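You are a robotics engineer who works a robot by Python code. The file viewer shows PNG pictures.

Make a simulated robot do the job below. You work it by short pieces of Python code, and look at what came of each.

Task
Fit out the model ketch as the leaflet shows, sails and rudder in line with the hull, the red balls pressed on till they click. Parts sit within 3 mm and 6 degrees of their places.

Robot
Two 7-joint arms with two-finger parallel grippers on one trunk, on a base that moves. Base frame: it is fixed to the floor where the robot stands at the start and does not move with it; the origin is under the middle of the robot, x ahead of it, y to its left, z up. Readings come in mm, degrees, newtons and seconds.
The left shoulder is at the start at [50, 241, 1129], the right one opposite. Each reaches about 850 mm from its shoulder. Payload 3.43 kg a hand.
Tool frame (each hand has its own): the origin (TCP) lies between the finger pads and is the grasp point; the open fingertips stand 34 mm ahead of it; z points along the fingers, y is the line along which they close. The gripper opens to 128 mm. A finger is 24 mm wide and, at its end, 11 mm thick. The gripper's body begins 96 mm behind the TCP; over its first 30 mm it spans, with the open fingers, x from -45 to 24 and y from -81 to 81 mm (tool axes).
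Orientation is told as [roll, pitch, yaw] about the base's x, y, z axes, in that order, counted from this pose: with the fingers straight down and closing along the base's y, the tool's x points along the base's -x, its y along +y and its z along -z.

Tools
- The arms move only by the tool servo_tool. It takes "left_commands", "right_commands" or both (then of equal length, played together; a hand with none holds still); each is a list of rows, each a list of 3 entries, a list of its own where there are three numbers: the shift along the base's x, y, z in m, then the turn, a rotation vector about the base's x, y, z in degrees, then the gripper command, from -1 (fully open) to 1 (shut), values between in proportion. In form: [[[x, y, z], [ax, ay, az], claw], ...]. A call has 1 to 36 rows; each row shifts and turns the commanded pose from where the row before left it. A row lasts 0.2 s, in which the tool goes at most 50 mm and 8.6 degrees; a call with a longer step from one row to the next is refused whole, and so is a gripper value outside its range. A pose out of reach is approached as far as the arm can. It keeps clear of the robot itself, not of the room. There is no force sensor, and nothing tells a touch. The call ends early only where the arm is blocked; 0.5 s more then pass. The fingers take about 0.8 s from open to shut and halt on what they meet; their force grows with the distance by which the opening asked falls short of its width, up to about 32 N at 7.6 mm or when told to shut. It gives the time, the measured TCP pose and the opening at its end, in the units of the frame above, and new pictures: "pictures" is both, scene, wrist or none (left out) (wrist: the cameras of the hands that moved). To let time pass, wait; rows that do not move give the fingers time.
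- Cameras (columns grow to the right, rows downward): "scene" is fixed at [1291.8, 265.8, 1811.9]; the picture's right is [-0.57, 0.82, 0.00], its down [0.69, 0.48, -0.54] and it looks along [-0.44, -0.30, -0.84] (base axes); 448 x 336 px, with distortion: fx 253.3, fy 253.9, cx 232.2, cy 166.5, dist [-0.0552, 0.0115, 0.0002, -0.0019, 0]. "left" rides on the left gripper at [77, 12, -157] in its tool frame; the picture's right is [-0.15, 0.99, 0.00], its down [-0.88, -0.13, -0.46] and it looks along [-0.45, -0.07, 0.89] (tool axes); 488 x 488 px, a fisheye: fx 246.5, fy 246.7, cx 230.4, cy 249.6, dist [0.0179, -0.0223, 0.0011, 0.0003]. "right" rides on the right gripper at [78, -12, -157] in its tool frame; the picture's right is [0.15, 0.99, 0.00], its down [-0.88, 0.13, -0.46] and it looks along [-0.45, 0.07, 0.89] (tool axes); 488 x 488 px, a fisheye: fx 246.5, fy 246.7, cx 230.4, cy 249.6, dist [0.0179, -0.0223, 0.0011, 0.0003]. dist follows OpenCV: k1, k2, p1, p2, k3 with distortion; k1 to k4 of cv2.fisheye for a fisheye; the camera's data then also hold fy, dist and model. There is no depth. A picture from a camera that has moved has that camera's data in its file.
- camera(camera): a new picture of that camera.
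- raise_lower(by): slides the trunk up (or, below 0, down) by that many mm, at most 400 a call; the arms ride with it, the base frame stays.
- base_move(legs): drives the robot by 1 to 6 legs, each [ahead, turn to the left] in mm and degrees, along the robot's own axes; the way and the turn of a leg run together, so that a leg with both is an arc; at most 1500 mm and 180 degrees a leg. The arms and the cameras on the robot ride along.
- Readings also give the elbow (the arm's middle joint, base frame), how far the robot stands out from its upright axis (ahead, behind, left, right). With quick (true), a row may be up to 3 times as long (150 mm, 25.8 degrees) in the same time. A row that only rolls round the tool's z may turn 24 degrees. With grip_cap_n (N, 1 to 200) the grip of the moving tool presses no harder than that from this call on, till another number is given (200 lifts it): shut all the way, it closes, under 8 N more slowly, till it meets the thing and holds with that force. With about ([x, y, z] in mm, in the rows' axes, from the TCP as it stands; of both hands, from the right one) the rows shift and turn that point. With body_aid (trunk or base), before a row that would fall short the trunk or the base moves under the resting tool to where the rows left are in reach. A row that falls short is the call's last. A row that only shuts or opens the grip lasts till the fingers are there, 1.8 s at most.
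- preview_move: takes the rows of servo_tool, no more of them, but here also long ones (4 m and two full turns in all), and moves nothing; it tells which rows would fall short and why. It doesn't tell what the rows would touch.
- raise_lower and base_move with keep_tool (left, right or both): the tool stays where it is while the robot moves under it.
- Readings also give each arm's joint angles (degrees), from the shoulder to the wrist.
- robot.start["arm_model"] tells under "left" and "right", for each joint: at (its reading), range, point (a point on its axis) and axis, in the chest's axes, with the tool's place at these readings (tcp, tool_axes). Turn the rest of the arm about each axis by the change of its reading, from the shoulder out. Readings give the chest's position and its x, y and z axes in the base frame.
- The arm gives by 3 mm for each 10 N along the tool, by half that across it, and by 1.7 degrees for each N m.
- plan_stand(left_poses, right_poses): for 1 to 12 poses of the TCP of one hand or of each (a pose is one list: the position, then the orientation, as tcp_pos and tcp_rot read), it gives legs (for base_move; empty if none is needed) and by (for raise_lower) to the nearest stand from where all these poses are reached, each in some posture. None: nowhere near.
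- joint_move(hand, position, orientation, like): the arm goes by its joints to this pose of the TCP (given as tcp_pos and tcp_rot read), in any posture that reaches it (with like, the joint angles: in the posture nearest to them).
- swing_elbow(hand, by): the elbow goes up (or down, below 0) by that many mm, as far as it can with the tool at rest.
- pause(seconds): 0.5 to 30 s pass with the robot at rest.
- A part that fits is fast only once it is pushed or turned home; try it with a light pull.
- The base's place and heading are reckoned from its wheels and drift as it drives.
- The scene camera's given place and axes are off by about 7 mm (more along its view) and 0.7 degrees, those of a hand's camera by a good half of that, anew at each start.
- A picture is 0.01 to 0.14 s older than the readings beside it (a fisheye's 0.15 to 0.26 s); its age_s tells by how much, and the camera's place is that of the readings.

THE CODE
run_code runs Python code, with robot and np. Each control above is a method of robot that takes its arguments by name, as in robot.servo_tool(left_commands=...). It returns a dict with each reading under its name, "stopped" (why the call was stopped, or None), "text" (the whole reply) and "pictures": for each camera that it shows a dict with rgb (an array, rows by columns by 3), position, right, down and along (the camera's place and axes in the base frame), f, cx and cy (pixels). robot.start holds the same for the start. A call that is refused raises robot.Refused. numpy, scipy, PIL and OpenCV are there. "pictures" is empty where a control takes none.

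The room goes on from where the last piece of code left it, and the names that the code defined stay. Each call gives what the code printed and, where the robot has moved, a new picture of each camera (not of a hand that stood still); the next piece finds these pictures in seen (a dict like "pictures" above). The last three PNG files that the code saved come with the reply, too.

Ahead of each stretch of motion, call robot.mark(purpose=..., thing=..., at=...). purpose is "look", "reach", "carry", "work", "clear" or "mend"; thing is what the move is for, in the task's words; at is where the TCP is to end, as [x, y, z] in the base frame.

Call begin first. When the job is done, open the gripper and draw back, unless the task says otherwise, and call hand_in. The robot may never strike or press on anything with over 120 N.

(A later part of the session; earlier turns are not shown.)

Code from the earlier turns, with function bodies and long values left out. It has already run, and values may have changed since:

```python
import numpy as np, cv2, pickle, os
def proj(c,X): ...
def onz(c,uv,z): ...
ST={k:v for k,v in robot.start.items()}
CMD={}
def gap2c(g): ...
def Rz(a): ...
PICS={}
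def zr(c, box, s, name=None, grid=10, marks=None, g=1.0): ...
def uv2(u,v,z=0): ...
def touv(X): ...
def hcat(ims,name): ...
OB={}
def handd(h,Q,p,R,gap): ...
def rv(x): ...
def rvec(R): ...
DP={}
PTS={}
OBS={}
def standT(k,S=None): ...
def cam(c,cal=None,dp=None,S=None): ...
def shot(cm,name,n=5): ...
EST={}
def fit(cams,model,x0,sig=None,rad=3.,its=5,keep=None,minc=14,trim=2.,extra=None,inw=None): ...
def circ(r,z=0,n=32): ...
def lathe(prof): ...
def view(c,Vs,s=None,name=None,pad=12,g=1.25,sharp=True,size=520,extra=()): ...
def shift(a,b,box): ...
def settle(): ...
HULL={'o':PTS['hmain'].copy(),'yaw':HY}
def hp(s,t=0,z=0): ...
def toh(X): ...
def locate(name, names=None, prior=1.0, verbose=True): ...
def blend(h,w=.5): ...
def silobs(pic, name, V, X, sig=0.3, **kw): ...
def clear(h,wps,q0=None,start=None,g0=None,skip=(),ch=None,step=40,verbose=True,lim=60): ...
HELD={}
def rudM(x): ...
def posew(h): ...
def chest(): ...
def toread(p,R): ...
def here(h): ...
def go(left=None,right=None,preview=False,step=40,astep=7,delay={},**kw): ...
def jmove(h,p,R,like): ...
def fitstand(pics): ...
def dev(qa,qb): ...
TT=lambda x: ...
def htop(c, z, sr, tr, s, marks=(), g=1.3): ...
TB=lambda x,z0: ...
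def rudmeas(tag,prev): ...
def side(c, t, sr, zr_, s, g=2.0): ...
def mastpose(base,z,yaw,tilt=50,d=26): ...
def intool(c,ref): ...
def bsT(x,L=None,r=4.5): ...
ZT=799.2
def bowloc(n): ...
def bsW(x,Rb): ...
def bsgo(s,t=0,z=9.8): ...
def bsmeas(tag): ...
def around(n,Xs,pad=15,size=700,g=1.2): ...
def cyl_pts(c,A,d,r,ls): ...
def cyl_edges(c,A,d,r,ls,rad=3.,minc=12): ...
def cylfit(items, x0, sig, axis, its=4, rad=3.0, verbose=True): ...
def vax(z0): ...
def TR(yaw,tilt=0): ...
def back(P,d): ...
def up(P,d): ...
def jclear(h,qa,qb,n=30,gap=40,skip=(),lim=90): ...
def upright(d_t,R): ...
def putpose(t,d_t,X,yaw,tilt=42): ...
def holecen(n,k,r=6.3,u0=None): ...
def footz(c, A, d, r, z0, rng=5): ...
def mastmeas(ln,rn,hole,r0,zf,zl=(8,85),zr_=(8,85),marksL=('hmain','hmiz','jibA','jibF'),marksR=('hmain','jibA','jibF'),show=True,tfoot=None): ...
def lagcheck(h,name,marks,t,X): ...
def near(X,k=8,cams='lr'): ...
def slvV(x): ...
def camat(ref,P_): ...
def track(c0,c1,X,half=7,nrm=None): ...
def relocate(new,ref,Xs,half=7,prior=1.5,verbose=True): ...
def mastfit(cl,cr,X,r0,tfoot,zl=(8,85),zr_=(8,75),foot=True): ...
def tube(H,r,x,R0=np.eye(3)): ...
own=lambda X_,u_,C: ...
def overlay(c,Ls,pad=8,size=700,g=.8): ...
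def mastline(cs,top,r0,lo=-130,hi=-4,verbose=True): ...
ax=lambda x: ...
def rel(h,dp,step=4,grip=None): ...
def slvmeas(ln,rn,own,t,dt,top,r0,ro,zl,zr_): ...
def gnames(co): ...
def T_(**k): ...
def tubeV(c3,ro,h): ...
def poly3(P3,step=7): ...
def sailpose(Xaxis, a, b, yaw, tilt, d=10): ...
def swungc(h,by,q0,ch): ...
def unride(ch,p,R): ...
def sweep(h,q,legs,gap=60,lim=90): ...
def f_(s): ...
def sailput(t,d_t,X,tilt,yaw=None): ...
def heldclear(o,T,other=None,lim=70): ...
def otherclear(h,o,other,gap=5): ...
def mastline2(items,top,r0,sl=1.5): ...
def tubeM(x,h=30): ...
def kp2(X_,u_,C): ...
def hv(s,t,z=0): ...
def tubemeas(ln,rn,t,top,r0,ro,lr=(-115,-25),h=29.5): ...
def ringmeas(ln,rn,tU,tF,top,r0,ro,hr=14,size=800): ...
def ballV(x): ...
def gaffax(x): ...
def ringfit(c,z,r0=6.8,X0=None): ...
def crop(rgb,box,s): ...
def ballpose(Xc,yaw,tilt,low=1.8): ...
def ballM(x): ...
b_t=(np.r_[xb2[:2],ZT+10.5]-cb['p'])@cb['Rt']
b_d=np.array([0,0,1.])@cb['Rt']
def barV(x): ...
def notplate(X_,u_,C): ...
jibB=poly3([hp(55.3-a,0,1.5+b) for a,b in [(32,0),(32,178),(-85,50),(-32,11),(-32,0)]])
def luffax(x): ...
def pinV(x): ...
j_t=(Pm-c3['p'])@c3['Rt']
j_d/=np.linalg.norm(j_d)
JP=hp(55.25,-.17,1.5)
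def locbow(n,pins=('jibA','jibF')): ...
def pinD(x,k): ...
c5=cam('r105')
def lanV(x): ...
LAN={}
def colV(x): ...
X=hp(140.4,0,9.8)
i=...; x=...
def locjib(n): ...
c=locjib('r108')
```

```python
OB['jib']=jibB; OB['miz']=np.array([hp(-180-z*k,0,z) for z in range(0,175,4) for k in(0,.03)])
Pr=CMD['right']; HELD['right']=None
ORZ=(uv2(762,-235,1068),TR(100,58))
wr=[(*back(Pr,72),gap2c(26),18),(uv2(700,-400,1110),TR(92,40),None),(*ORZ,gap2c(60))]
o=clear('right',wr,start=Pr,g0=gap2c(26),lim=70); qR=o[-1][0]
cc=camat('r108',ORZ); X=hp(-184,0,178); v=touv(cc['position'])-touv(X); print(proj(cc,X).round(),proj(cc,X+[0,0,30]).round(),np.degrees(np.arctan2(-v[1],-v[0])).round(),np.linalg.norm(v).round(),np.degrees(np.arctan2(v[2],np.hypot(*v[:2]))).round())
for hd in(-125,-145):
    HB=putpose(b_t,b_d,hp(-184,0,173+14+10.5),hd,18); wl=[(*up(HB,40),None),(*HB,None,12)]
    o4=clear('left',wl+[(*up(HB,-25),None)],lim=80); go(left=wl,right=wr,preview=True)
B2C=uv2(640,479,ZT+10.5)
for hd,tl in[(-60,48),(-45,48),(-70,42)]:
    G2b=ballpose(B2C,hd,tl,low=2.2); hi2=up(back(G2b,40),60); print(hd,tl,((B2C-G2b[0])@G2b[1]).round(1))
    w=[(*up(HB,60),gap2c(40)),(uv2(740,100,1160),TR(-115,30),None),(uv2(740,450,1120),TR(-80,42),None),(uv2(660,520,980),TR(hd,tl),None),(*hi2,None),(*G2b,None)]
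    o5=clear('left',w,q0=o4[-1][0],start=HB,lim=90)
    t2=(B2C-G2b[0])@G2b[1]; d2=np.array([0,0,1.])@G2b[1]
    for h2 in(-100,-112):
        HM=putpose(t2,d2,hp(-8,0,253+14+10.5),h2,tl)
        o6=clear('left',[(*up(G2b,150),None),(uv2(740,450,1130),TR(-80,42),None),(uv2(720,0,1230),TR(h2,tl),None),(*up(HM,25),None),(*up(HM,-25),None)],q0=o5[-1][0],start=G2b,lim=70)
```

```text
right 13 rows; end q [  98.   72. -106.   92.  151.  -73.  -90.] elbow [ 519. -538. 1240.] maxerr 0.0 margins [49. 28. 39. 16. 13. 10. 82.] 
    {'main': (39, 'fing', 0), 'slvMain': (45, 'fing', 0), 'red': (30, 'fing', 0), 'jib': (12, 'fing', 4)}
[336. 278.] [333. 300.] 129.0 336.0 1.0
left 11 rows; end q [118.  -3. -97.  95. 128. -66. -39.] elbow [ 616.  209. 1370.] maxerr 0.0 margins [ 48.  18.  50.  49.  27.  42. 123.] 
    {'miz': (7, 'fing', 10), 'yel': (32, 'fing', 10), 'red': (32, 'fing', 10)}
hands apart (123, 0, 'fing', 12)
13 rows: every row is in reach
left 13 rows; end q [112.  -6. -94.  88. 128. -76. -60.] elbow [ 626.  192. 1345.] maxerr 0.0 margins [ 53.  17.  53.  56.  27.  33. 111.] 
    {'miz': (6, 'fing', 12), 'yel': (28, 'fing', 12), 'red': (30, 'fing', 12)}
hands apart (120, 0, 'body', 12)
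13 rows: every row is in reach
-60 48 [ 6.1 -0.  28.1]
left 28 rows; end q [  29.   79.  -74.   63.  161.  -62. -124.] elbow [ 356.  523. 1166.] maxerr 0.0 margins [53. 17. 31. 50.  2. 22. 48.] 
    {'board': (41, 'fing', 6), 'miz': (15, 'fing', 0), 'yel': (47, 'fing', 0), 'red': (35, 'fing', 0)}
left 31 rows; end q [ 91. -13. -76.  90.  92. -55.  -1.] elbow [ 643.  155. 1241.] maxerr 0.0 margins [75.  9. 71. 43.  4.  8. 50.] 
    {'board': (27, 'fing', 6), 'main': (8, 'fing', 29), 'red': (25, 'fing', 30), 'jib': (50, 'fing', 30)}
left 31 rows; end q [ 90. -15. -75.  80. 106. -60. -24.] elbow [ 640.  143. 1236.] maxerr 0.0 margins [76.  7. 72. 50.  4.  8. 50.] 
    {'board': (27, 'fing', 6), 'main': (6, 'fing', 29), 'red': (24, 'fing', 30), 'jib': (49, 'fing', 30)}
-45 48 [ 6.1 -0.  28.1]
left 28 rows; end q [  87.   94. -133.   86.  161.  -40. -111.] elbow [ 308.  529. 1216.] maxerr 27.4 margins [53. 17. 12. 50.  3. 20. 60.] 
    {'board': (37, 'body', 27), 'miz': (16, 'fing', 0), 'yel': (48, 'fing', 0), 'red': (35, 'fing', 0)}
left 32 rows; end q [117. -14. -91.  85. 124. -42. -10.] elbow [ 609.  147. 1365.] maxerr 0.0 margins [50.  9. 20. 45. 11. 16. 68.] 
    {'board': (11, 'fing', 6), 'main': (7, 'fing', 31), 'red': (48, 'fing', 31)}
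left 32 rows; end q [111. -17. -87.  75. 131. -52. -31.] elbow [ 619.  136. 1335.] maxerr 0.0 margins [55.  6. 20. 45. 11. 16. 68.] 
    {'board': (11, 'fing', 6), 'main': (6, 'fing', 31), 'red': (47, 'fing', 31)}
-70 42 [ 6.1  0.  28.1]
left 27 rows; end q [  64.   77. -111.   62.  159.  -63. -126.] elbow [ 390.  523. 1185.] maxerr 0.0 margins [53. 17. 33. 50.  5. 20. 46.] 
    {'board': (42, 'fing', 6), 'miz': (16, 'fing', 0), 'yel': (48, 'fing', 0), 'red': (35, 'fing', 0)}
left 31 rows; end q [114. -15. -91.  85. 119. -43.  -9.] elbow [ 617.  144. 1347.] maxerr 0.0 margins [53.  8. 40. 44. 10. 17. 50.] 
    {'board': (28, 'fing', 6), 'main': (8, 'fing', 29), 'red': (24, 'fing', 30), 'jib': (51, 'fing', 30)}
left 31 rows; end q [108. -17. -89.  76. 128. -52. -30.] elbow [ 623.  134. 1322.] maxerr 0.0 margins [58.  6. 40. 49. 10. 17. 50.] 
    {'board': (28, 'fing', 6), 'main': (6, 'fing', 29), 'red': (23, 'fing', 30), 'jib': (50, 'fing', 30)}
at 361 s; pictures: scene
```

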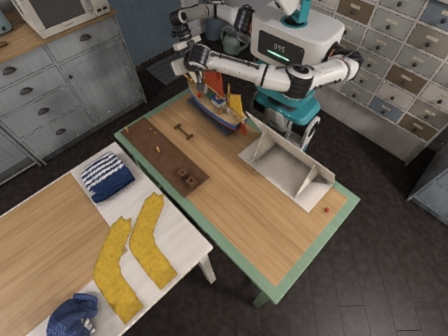

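```python
x=o6[-1]; dd=handd('left',OB['red'],x[2],x[3],18)['fing']; print(dd.min(),toh(OB['red'][dd.argmin()]),toh(x[2]+x[3]@t2),toh(HM[0]+HM[1]@t2),toh(o5[-1][2]+o5[-1][3]@t2),toh(B2C), toh(o4[-1][2]+o4[-1][3]@b_t))
for hd,tl in[(-80,42),(-75,38),(-85,38),(-60,38)]:
    G2b=ballpose(B2C,hd,tl,low=2.2); hi2=up(back(G2b,30),70); print(hd,tl,((B2C-G2b[0])@G2b[1]).round(1))
    w=[(*up(HB,60),gap2c(40)),(uv2(750,100,1170),TR(-115,28),None),(uv2(750,450,1140),TR(hd-10,30),None),(uv2(680,530,1000),TR(hd,tl-4),None),(*hi2,None),(*G2b,None)]
    o5=clear('left',w,q0=o4[-1][0],start=up(HB,-25),lim=90)
    t2=(B2C-G2b[0])@G2b[1]; d2=np.array([0,0,1.])@G2b[1]
    HM=putpose(t2,d2,hp(-8,0,253+14+10.5),-100,tl)
    o6=clear('left',[(*up(back(G2b,20),150),None),(uv2(750,450,1150),TR(-85,30),None),(uv2(720,0,1230),TR(-100,tl),None),(*up(HM,25),None),(*up(HM,-25),None)],q0=o5[-1][0],start=G2b,lim=70)
```

```text
23.194477053018733 [-25.   0. 202.] [ -8.08  -0.04 227.05] [ -8.   -0.  277.5] [-815.53    8.04 -118.95] [-815.38    8.02  -93.5 ] [-184.06   -0.12  172.02]
-80 42 [ 6.1 -0.  28.1]
left 29 rows; end q [  69.   75. -112.   58.  153.  -73. -128.] elbow [ 404.  521. 1188.] maxerr 0.0 margins [51. 17. 33. 54. 11. 11. 44.] 
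    {'board': (49, 'fing', 20), 'miz': (16, 'fing', 0), 'yel': (47, 'fing', 0), 'red': (35, 'fing', 0)}
left 32 rows; end q [120. -15. -92.  83. 129. -42. -13.] elbow [ 602.  144. 1376.] maxerr 0.0 margins [47.  8. 38. 48. 15. 10. 47.] 
    {'board': (26, 'fing', 6), 'main': (8, 'fing', 31), 'red': (45, 'fing', 31)}
-75 38 [ 6.1  0.  28.1]
left 29 rows; end q [  77.   79. -118.   67.  149.  -64. -121.] elbow [ 384.  526. 1203.] maxerr 0.0 margins [51. 17. 28. 54. 15. 13. 51.] 
    {'board': (51, 'fing', 20), 'miz': (16, 'fing', 0), 'yel': (47, 'fing', 0), 'red': (35, 'fing', 0)}
left 32 rows; end q [123. -17. -93.  79. 132. -47. -14.] elbow [ 592.  129. 1386.] maxerr 0.0 margins [44.  6. 31. 48. 19. 11. 55.] 
    {'board': (25, 'fing', 6), 'main': (8, 'fing', 31), 'red': (45, 'fing', 31)}
-85 38 [ 6.1  0.  28.1]
left 29 rows; end q [  75.   74. -116.   61.  147.  -72. -127.] elbow [ 410.  520. 1195.] maxerr 0.0 margins [51. 17. 30. 54. 17.  9. 45.] 
    {'board': (48, 'fing', 20), 'miz': (16, 'fing', 0), 'yel': (47, 'fing', 0), 'red': (35, 'fing', 0)}
left 32 rows; end q [123. -17. -93.  79. 133. -46. -15.] elbow [ 591.  129. 1388.] maxerr 0.0 margins [44.  6. 33. 48. 21. 12. 48.] 
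    {'board': (26, 'fing', 6), 'main': (8, 'fing', 31), 'red': (45, 'fing', 31)}
-60 38 [ 6.1 -0.  28.1]
left 29 rows; end q [  84.   87. -126.   78.  150.  -52. -110.] elbow [ 347.  530. 1214.] maxerr 0.0 margins [51. 17. 21. 54. 14. 21. 62.] 
    {'board': (45, 'body', 28), 'miz': (16, 'fing', 0), 'yel': (47, 'fing', 0), 'red': (35, 'fing', 0)}
left 32 rows; end q [122. -17. -92.  79. 131. -47. -14.] elbow [ 593.  129. 1384.] maxerr 0.0 margins [45.  6. 25. 48. 19. 11. 67.] 
    {'board': (23, 'fing', 6), 'main': (8, 'fing', 31), 'red': (45, 'fing', 31)}
at 361 s; pictures: none, as the robot has not moved
```

```python
HB=putpose(b_t,b_d,hp(-184,0,173+13+10.5),-138,18); wl=[(*up(HB,45),None),(*HB,None,12)]
Pr=up(CMD['right'],2.5); wr[0]=(*back(Pr,72),gap2c(26),18)
robot.mark(purpose='clear',thing='jib',at=wr[0][0].round().tolist())
EST['right']=CMD['right']; go(right=[(*Pr,gap2c(26),8)])
o4=clear('left',wl,lim=80); assert go(left=wl,right=wr,preview=True)
robot.mark(purpose='carry',thing='red ball',at=up(HB,-22)[0].round().tolist())
go(left=wl,right=wr)
settle(); shot('left','l109',12); shot('right','r109',12)
Xs=[hp(-184,0,140),hp(-184,0,215)]
hcat([around('l109',Xs,size=850,pad=20),around('r109',Xs,size=850,pad=20)],'a.png')
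```

```text
right 1 rows at [ 500.1 -490.9 1016.3] err [-0.4  0.1 -1.8] [-0.1 -0.2  0.1] gap 26.1 q [ 123.  120. -111.  129.  106.  -97.  -66.] el [ 288. -547. 1152.]
left 12 rows; end q [116.  -4. -93.  89. 130. -75. -53.] elbow [ 619.  198. 1365.] maxerr 0.0 margins [ 51.  17.  54.  55.  27.  36. 118.] 
    {'miz': (19, 'fing', 11), 'yel': (52, 'fing', 11), 'red': (34, 'fing', 11)}
hands apart (121, 0, 'body', 12)
13 rows: every row is in reach
left 13 rows at [ 559.9 -255.2 1127. ] err [-1.3 -0.3 -0.3] [-0.2 -0.  -0.1] gap 17.0 q [116.  -4. -93.  90. 130. -74. -53.] el [ 623.  197. 1366.]
right 13 rows at [ 707.  -370.8 1065.5] err [ 0.5 -0.9 -2.5] [ 0.2 -0.2 -0. ] gap 60.3 q [  95.   72. -104.   92.  151.  -73.  -90.] el [ 514. -540. 1240.]
at 365 s; pictures: scene, right, left, a.png
```

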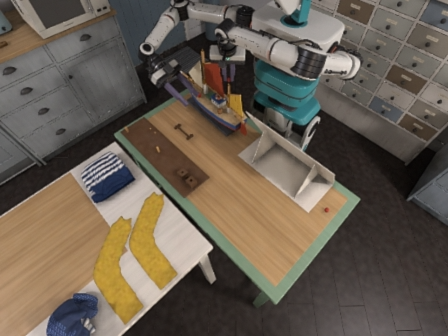

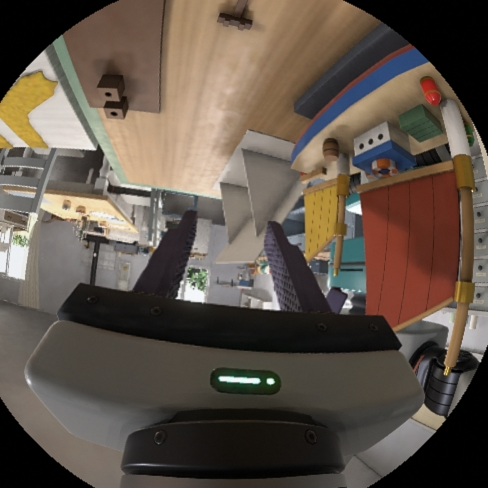

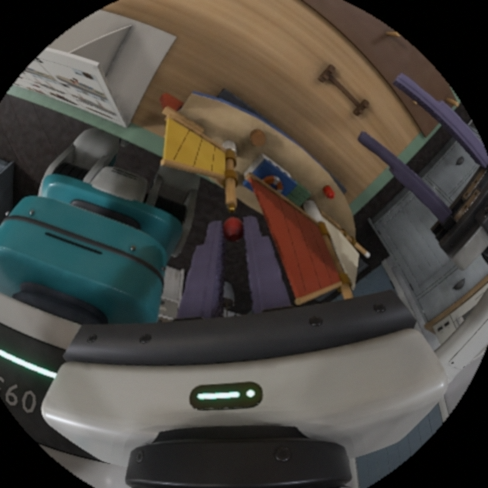

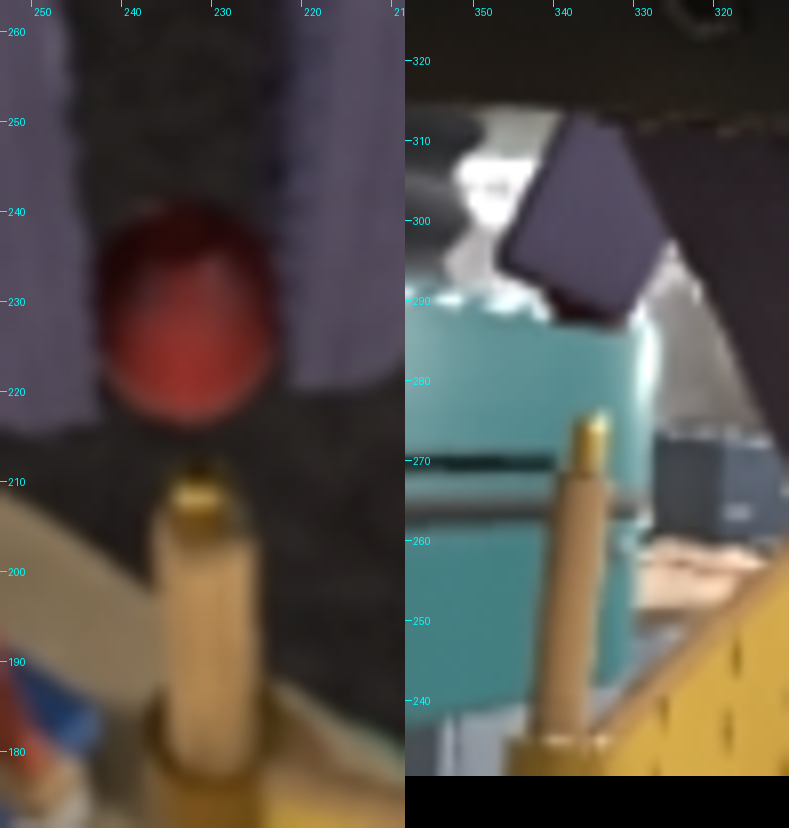

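```python
cl,cr=cam('l109'),cam('r109')
A,d,r=mastline2([(cl,np.linspace(-35,-3,20)),(cr,np.linspace(-40,-2,25))],hp(-184,0,164),5,sl=1.0); zs=footz(cr,A,d,r,0,5); print(toh(A).round(2),(Rz(-HULL['yaw'])@np.degrees(d))[:2].round(2),zs); ShZ=A+d*zs[0]; dZ=d
Xb=cl['p']+cl['Rt']@b_t; print('own ball',toh(Xb).round(2))
def ballP(x):
    zz=np.linspace(-10.5,10.5,15); return lathe([(9.0*np.sqrt(1-(z/x[3])**2),z) for z in zz])+x[:3]
hcat([overlay(cl,[ballP([*Xb,12.2])[::3],ShZ+circ(5),ShZ+dZ*10+circ(3)],size=850,pad=6,g=.55),overlay(cr,[ballP([*Xb,12.2])[::3],ShZ+circ(5),ShZ+dZ*10+circ(3)],size=850,pad=6,g=.45)],'a.png')
im=cr['rgb'].astype(int); print(np.arange(327,345)); print(im[284:294,327:345,0]); print(im[284:294,327:345,1])
```

```text
l109 32 of 40 side+ -0.08 side- -0.03 mad 0.14
   r109 45 of 50 side+ 0.00 side- 0.03 mad 0.10
[-184.23    0.91  164.  ] [-1.45  1.31] (np.float64(-2.5), 16)
own ball [-183.25   -0.43  196.25]
[327 328 329 330 331 332 333 334 335 336 337 338 339 340 341 342 343 344]
[[181 218 174 127 108  97  89  83  79  77  76  75  76  77  79  79  79  80]
 [175 211 166 128 111 103  96  88  83  81  80  79  79  79  79  78  79  80]
 [163 200 167 142 103  87  76  70  73  78  81  82  84  82  82  77  78  79]
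 [145 181 187 164  94  68  54  45  44  47  49  48  50  67  98  89  77  77]
 [129 159 210 160  79  56  44  33  26  24  25  26  36  84 160 156  99  89]
 [132 158 190  99  57  55  52  46  36  30  29  29  32  73 146 176 135 144]
 [138 147 148  76  60  63  62  58  51  48  46  39  28  37  92 164 177 194]
 [161 141 102  67  65  64  64  62  61  59  54  46  37  32  69 136 174 196]
 [164 121  77  66  67  66  65  65  64  64  62  60  55  51  51  59  84 137]
 [138  92  70  68  69  68  67  66  65  65  65  64  62  60  55  43  39  53]]
[[192 233 195 155 140 133 128 124 121 120 120 119 120 120 122 122 122 122]
 [186 227 188 153 137 130 125 122 120 120 120 120 121 121 122 121 122 122]
 [172 215 187 162 117  98  89  88  96 105 108 111 115 116 120 118 120 120]
 [150 192 201 176  96  64  50  46  50  55  56  56  63  87 127 124 115 115]
 [130 164 216 164  76  47  34  25  19  17  16  17  31  89 176 181 131 121]
 [131 158 191  97  52  47  43  37  27  19  16  14  19  68 151 191 156 167]
 [135 145 145  72  55  57  55  51  44  40  35  27  16  29  91 171 189 207]
 [158 137  98  61  58  58  59  57  55  53  46  38  27  24  64 136 178 201]
 [160 117  71  60  61  60  60  59  58  57  55  53  47  43  45  55  82 137]
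 [134  87  64  62  63  62  61  60  59  59  58  57  55  53  48  38  34  49]]
at 365 s; pictures: a.png
```

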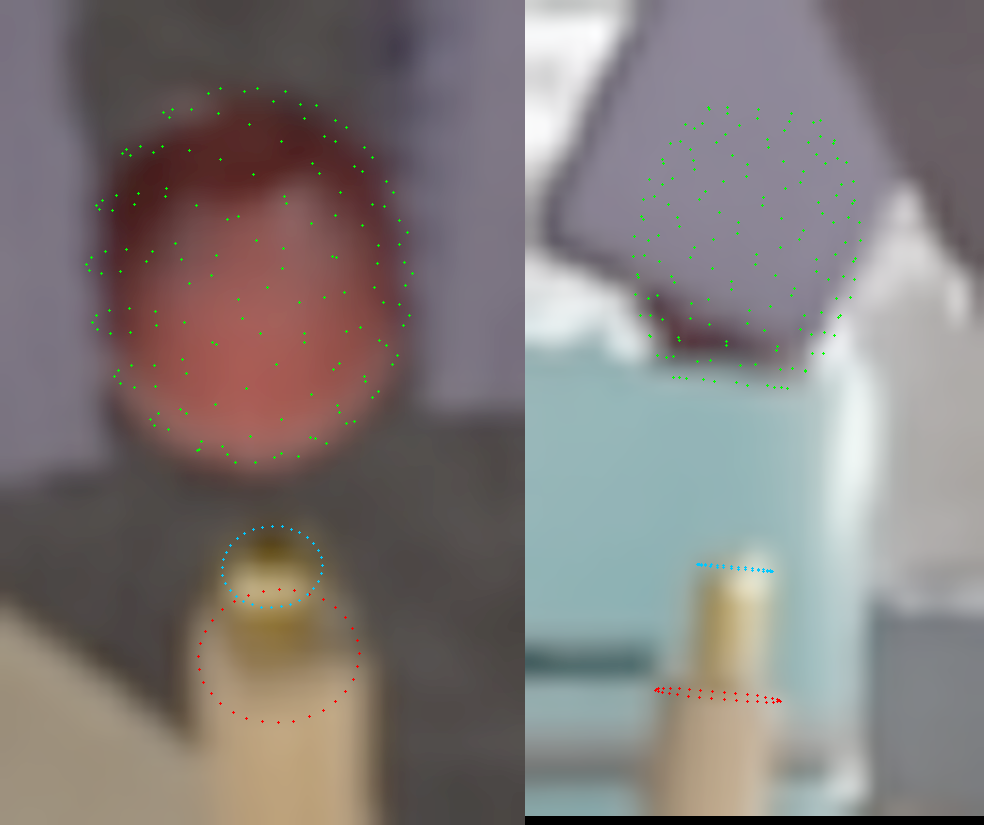

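```python
def fingV(p,R,gap,side): 
    g=gap/2; return p+np.array([[x,side*y,z] for x in(-12,12) for y in(g,g+11) for z in np.linspace(5,34,6)])@R.T
sd=np.sign((cr['position']-cl['p'])@cl['Rt'][:,1]); print(sd)
v=Xb-cr['position']; v[2]=0; v/=np.linalg.norm(v); lat=np.cross(v,[0,0,1.]); print('lat',(Rz(-HULL['yaw'])@lat).round(2))
kf=lambda X_,u_,C:((u_[:,0]>341.5)&(u_[:,1]<304))|((u_[:,0]<330.5)&(u_[:,1]<295)&(u_[:,1]>289))
x,i=fit([cr],lambda x:fingV(cl['p'],cl['Rt'],17,sd)+x[0]*lat+[0,0,x[1]],[0,0],[3,3],keep=kf,minc=15,rad=3); print(x.round(2),i['mad'],i['n']); xf=x
ed=[]
for y in(8.5,19.5):
    C4=np.array([[-12,sd*y,10],[-12,sd*y,34],[12,sd*y,34],[12,sd*y,10]]); ed.append(np.concatenate([np.linspace(C4[k],C4[k+1],12) for k in range(3)])@cl['Rt'].T+cl['p']+xf[0]*lat+[0,0,xf[1]])
sil=lambda X:np.array([X+s*lat*9*np.sqrt(1-(z/12.2)**2)+[0,0,z] for z in np.linspace(-10.5,10.5,22) for s in(-1,1)])
hcat([overlay(cr,[ed[0],ed[1],sil(Xb+xf[0]*lat+[0,0,xf[1]])],size=900,pad=5,g=.5)],'a.png')
```

```text
1.0
lat [-0.67  0.74  0.  ]
[-0.01 -1.05] 0.1 28
at 365 s; pictures: a.png
```

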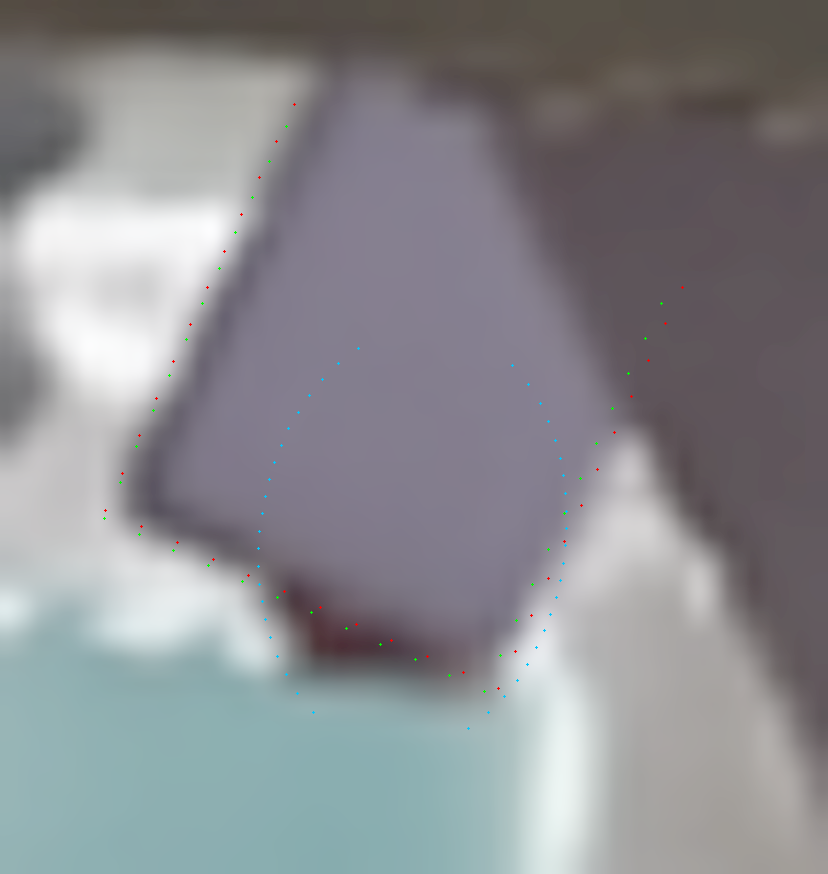

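```python
dZ=hv(np.radians(-1.4),np.radians(.5),1); dZ/=np.linalg.norm(dZ)
bB_t=(Xb+lat*(-.2)+[0,0,-9.95]-cl['p'])@cl['Rt']   # centre of the ball's underside
pinZ=ShZ+dZ*11
def ballput(t,d_t,X,dd,R_):
    a=R_@d_t; ax_=np.cross(a,dd); R=rv(np.degrees(ax_))@R_; return X-R@t,R
EST['left']=(cl['p'],cl['Rt']); blend('left',.7)
RB=ballput(bB_t,b_d,pinZ,dZ,CMD['left'][1])[1]
go(left=[(*ballput(bB_t,b_d,pinZ+dZ*3,dZ,RB),None,4)])
settle(); shot('left','l110',12); shot('right','r110',12)
def ballmeas(ln,rn,Sh,dd,r0,t,hi=-3,flat=5.2):
    cl,cr=cam(ln),cam(rn)
    x=cylfit([(cl,np.linspace(-38,min(hi,-10),20)),(cr,np.linspace(-40,hi,25))],[Sh[0],Sh[1],*np.degrees(dd[:2]),r0],[4,4,.4,.4,.2],vax(Sh[2]),rad=3,its=5); A,d,r=vax(Sh[2])(x)
    v=A-cr['position']; v[2]=0; v/=np.linalg.norm(v); lat=np.cross(v,[0,0,1.]); sd=np.sign((cr['position']-cl['p'])@cl['Rt'][:,1])
    V=fingV(cl['p'],cl['Rt'],17,sd); c1,c2=proj(cr,cl['p']+cl['Rt']@[-12,sd*14,34]),proj(cr,cl['p']+cl['Rt']@[12,sd*14,34])
    kf=lambda X_,u_,C:(np.linalg.norm(u_-c1,axis=1)<9.5)&(np.linalg.norm(u_-c2,axis=1)>12.5)|((np.linalg.norm(u_-c2,axis=1)<8)&((X_-cl['p'])@cl['Rt'][:,2]<31.5)&((X_-cl['p'])@cl['Rt'][:,0]>0))
    xf,i=fit([cr],lambda x:V+x[0]*lat+[0,0,x[1]],[0,-.5],[3,3],keep=kf,minc=15,rad=3)
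    Xb=cl['p']+cl['Rt']@t+xf[0]*lat+[0,0,xf[1]+1.05]; h_=Xb[2]-A[2]; off=Xb-(A+d*h_/d[2])
    print('mast',toh(A).round(2),(Rz(-HULL['yaw'])@np.degrees(d))[:2].round(2),'finger',xf.round(2),round(i['mad'],2),i['n'],'off',(Rz(-HULL['yaw'])@off)[:2].round(2),'underside above shoulder',round(h_,1))
    Xo=cl['p']+cl['Rt']@t
    hcat([overlay(cl,[Xo+circ(9)+[0,0,9.5],A+circ(r0),cyl_pts(cl,A,d,r0,np.linspace(-25,0,12))[0]],size=750,pad=6,g=.55),overlay(cr,[Xb+circ(flat),A+circ(r0),cyl_pts(cr,A,d,r0,np.linspace(-15,0,8))[0],V[[4,5,10,11,16,17,22,23]]+xf[0]*lat+[0,0,xf[1]]],size=750,pad=5,g=.55)],'a.png')
    return off,h_,A
off,h_,A=ballmeas('l110','r110',ShZ,dZ,5,bB_t)
```

```text
left 4 rows at [ 563.5 -254.6 1117. ] err [ 0.5 -0.8  0.9] [-0.1 -0.3 -0.1] gap 17.0 q [114.  -3. -94.  91. 129. -73. -54.] el [ 628.  206. 1358.]
   l110 36 of 40 side+ 0.11 side- 0.04 mad 0.14
   r110 46 of 50 side+ -0.10 side- -0.11 mad 0.14
mast [-184.74    0.2   161.5 ] [-1.68  0.56] finger [ 0.25 -2.11] 0.1 25 off [0.34 0.98] underside above shoulder 14.0
at 367 s; pictures: scene, left, a.png
```

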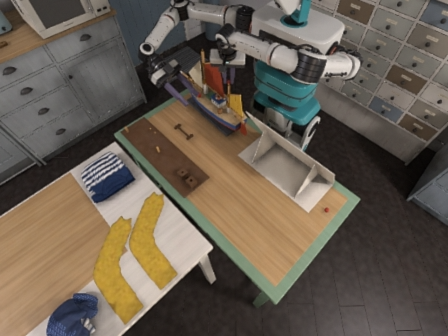

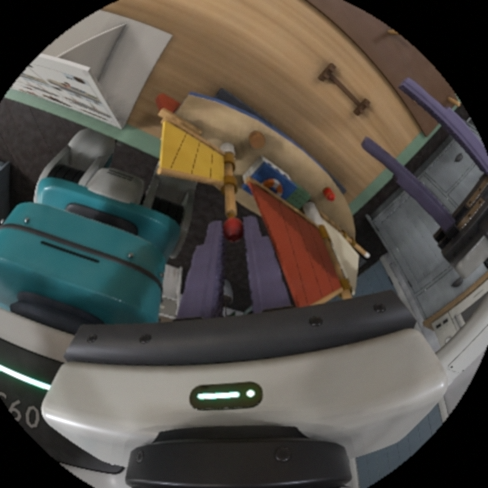

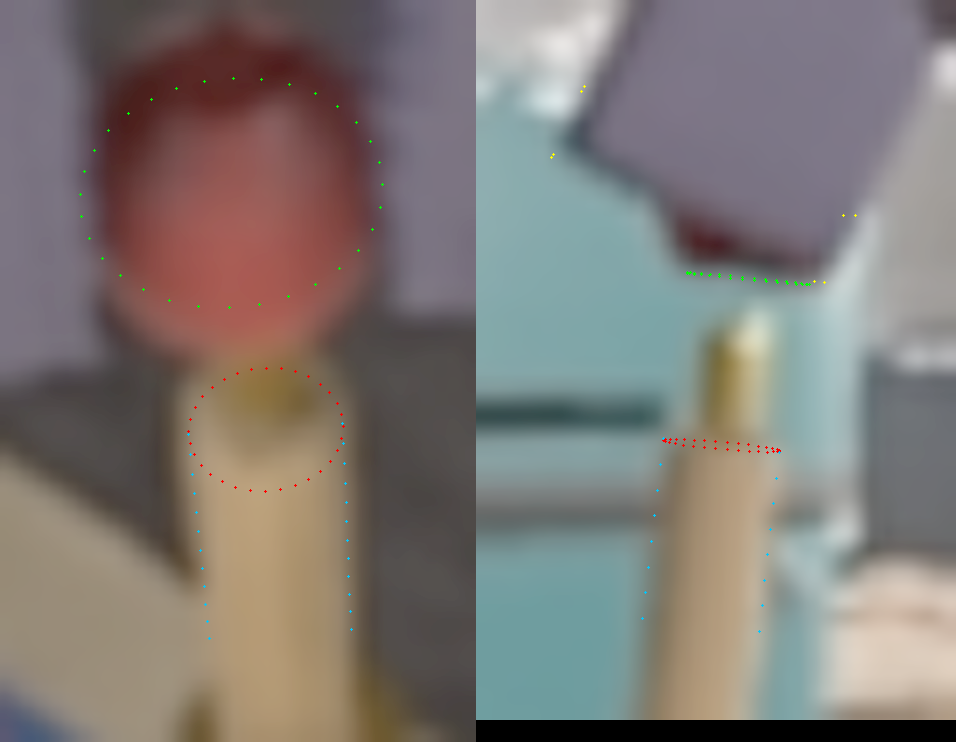

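```python
import inspect
robot.mark(purpose='work',thing='red ball onto the mizzen mast pin',at=(standT(4)[0].T@(CMD['left'][0]-dZ*14-standT(4)[1])).round().tolist())
EST['left']=CMD['left']
p,R=CMD['left']
p1=p+hv(-.3,-.8,0)
go(left=[(p1,R,1,2),(p1-dZ*4,R,1,2)])
settle(); shot('left','l111',3); shot('right','r111',3)
print(ballmeas('l111','r111',ShZ,dZ,5,bB_t))
```

```text
left 4 rows at [ 562.7 -254.8 1113. ] err [ 0.5 -1.4  0.9] [ 0.  -0.1 -0.2] gap 17.0 q [114.  -3. -94.  91. 129. -72. -54.] el [ 628.  203. 1356.]
   l111 40 of 40 side+ 0.04 side- -0.03 mad 0.23
   r111 47 of 50 side+ -0.03 side- -0.06 mad 0.12
mast [-184.1     0.88  161.5 ] [-1.81  0.59] finger [ 0.13 -1.69] 0.16 24 off [ 0.57 -0.14] underside above shoulder 10.4
(array([-0.27, -0.52,  0.  ]), np.float64(10.416392196509378), array([ 559.02, -257.  , 1064.7 ]))
at 368 s; pictures: scene, left, a.png
```

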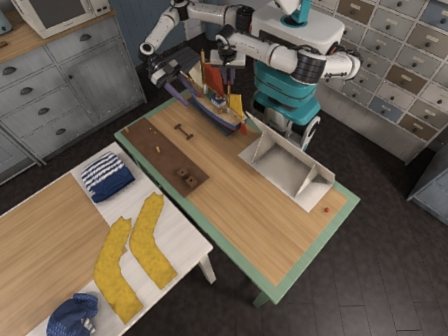

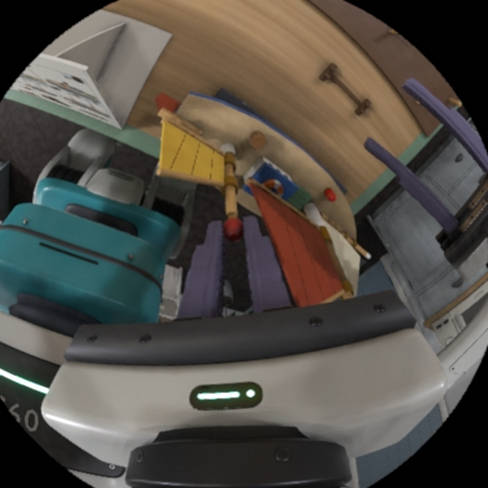

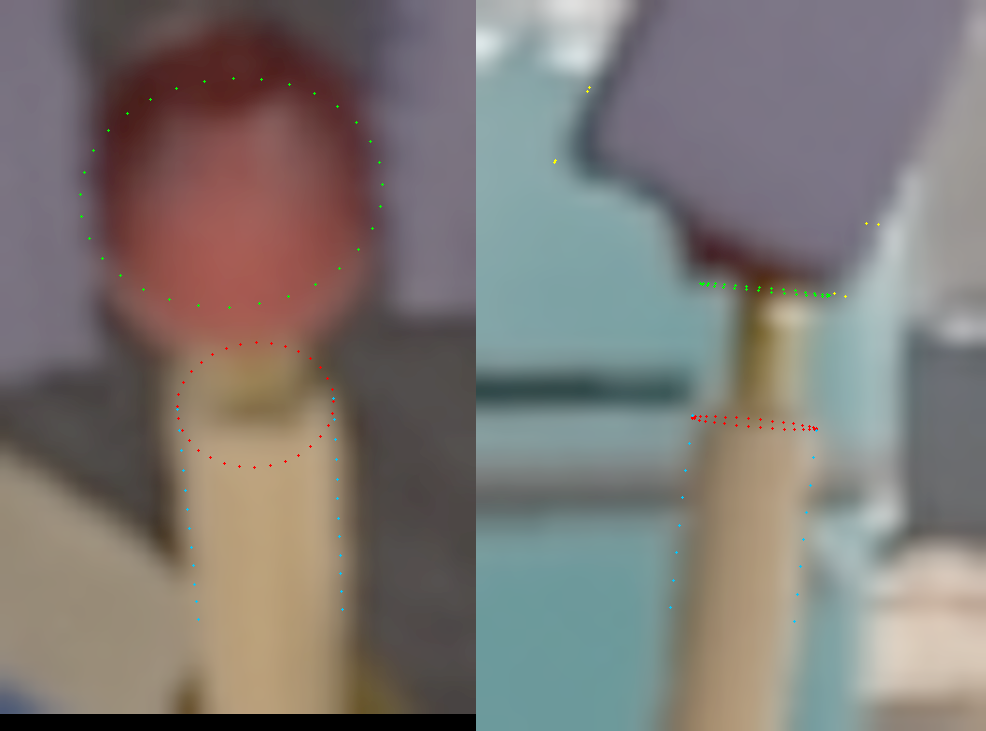

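```python
p,R=CMD['left']; EST['left']=CMD['left']
go(left=[(p+hv(-.2,0,0)-dZ*6,R,1,2)])
settle(); shot('left','l112',3); shot('right','r112',3)
print(ballmeas('l112','r112',ShZ,dZ,5,bB_t))
```

```text
left 4 rows at [ 563.9 -253.1 1107.1] err [1.7 0.3 1. ] [-0.1 -0.1 -0. ] gap 17.0 q [113.  -3. -94.  92. 128. -72. -54.] el [ 631.  202. 1353.]
   l112 36 of 40 side+ 0.04 side- 0.02 mad 0.17
   r112 46 of 50 side+ -0.02 side- -0.04 mad 0.11
mast [-184.17    1.47  161.5 ] [-1.79  0.82] finger [-0.62 -1.2 ] 0.13 25 off [-0.33  0.26] underside above shoulder 4.7
(array([0.33, 0.26, 0.  ]), np.float64(4.670178170999861), array([ 559.6 , -257.07, 1064.7 ]))
at 370 s; pictures: scene, left, a.png
```

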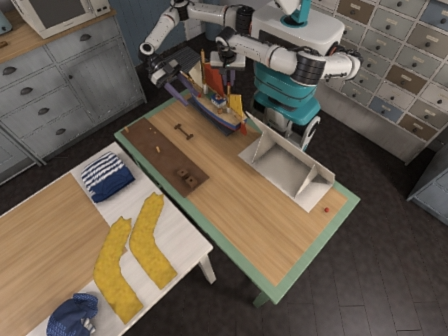

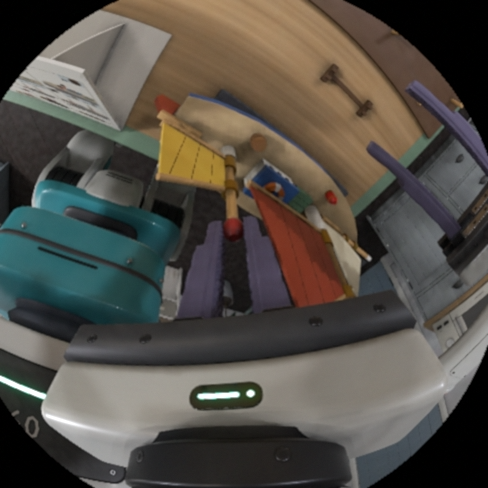

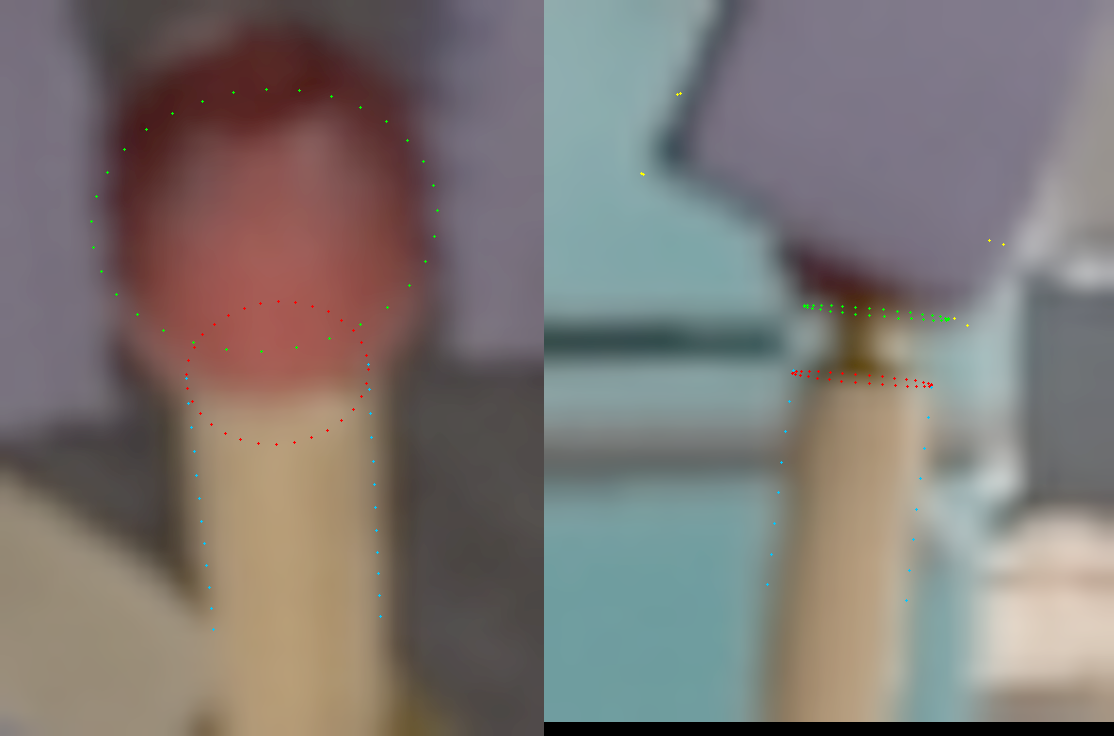

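```python
p,R=CMD['left']; EST['left']=CMD['left']; pB0=p.copy()
go(left=[(p-dZ*9.5,R,1,1.6)])
settle(); shot('left','l113',3); shot('right','r113',3)
print(ballmeas('l113','r113',ShZ,dZ,5,bB_t))
```

```text
left 7 rows at [ 562.6 -255.2 1102.5] err [ 0.5 -1.7  5.9] [-0.6 -0.1 -0. ] gap 17.0 q [113.  -3. -95.  92. 128. -71. -54.] el [ 632.  205. 1350.]
   l113 38 of 40 side+ 0.01 side- 0.02 mad 0.13
   r113 46 of 50 side+ -0.05 side- -0.02 mad 0.10
mast [-183.15    1.17  161.5 ] [-1.43  1.18] finger [-0.69 -0.76] 0.13 26 off [-0.02 -0.18] underside above shoulder 1.1
(array([-0.17,  0.06,  0.  ]), np.float64(1.1324141683992366), array([ 559.07, -257.98, 1064.7 ]))
at 372 s; pictures: scene, left, a.png
```

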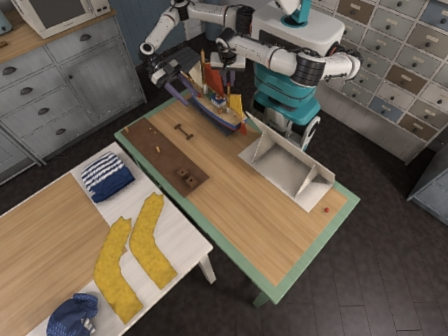

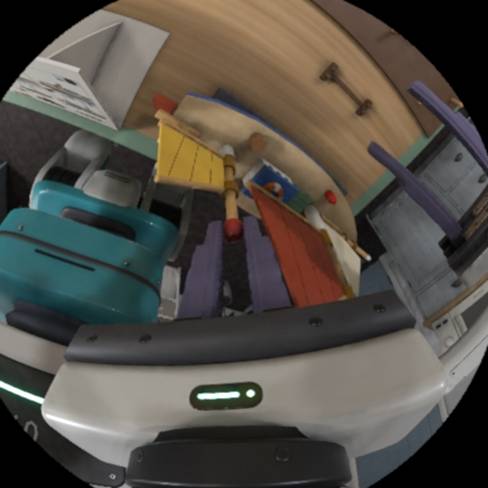

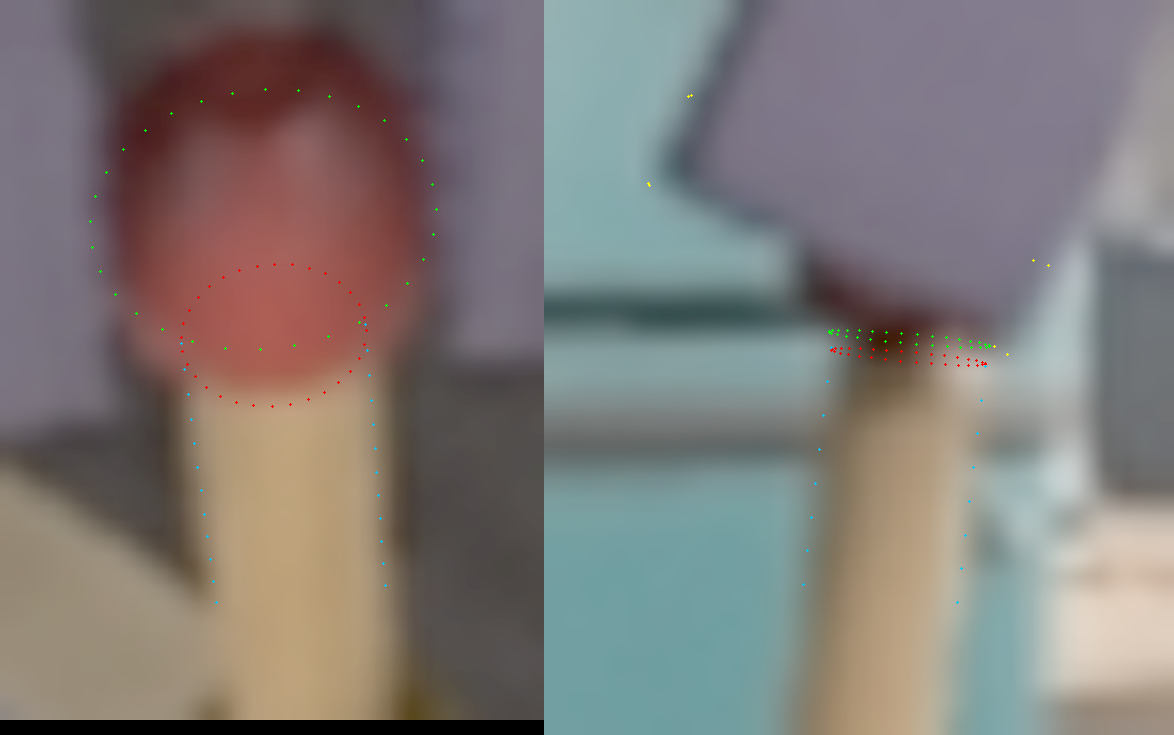

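```python
from PIL import Image
def crop(n,X,half=22,size=600,g=.6):
    c=cam(n); u=np.array(proj(c,X)).ravel(); x0,y0=int(round(u[0]))-half,int(round(u[1]))-half
    im=c['rgb'][max(y0,0):y0+2*half,max(x0,0):x0+2*half].astype(float)
    im=(255*(im/255)**g).clip(0,255).astype(np.uint8)
    return Image.fromarray(im).resize((size,size),Image.LANCZOS)
def cat(ims,name):
    W=sum(i.width for i in ims); H=max(i.height for i in ims); o=Image.new('RGB',(W,H)); x=0
    for i in ims: o.paste(i,(x,0)); x+=i.width
    o.save(name)
cat([crop(n,ShZ,20,520) for n in('r111','r112','r113')],'a.png')
print(ST['left_tcp_pos'] if 'left_tcp_pos' in ST else ST.keys())
```

```text
[562.5, -255.4, 1102.5]
at 372 s; pictures: a.png
```

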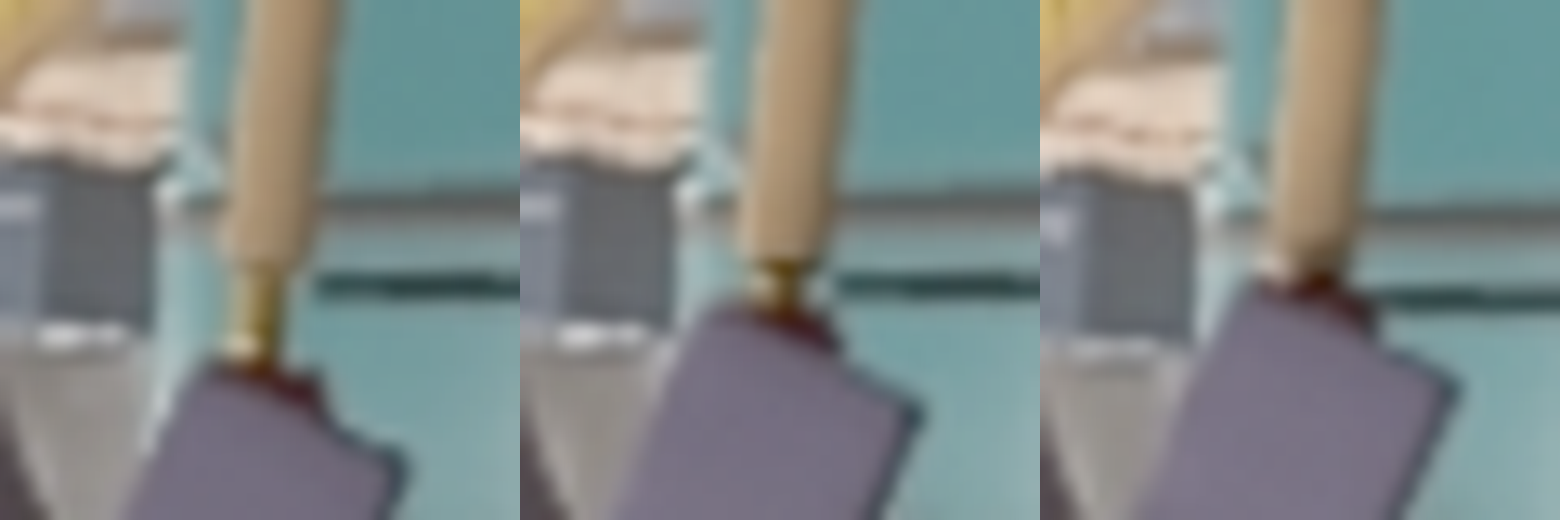

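```python
import cv2
def reg(n0,n1,box):
    a=cam(n0)['rgb'].astype(np.float32); b=cam(n1)['rgb'].astype(np.float32); x0,y0,x1,y1=box
    T=a[y0:y1,x0:x1]; m=14; S=b[y0-m:y1+m,x0-m:x1+m]; k=8
    T=cv2.resize(T,None,fx=k,fy=k,interpolation=cv2.INTER_CUBIC); S=cv2.resize(S,None,fx=k,fy=k,interpolation=cv2.INTER_CUBIC)
    r=cv2.matchTemplate(S,T,cv2.TM_SQDIFF); y,x=np.unravel_index(r.argmin(),r.shape); return np.array([x,y])/k-m
u=np.array(proj(cam('r112'),ShZ)).ravel(); print(u, np.array(proj(cam('r112'),ShZ+[0,0,10])).ravel()-u)
cat([crop(n,ShZ,70,700) for n in('r112','r113')],'a.png')
for n in('r111','r112','r113'): print(cam(n)['position'],cam(n)['along'])
```

```text
[336.05 267.58] [-0.74  7.53]
[ 716.53 -554.38 1084.8 ] [-0.05  0.99 -0.09]
[ 716.53 -554.43 1084.8 ] [-0.05  0.99 -0.09]
[ 716.24 -554.03 1084.96] [-0.05  0.99 -0.09]
at 372 s; pictures: a.png
```

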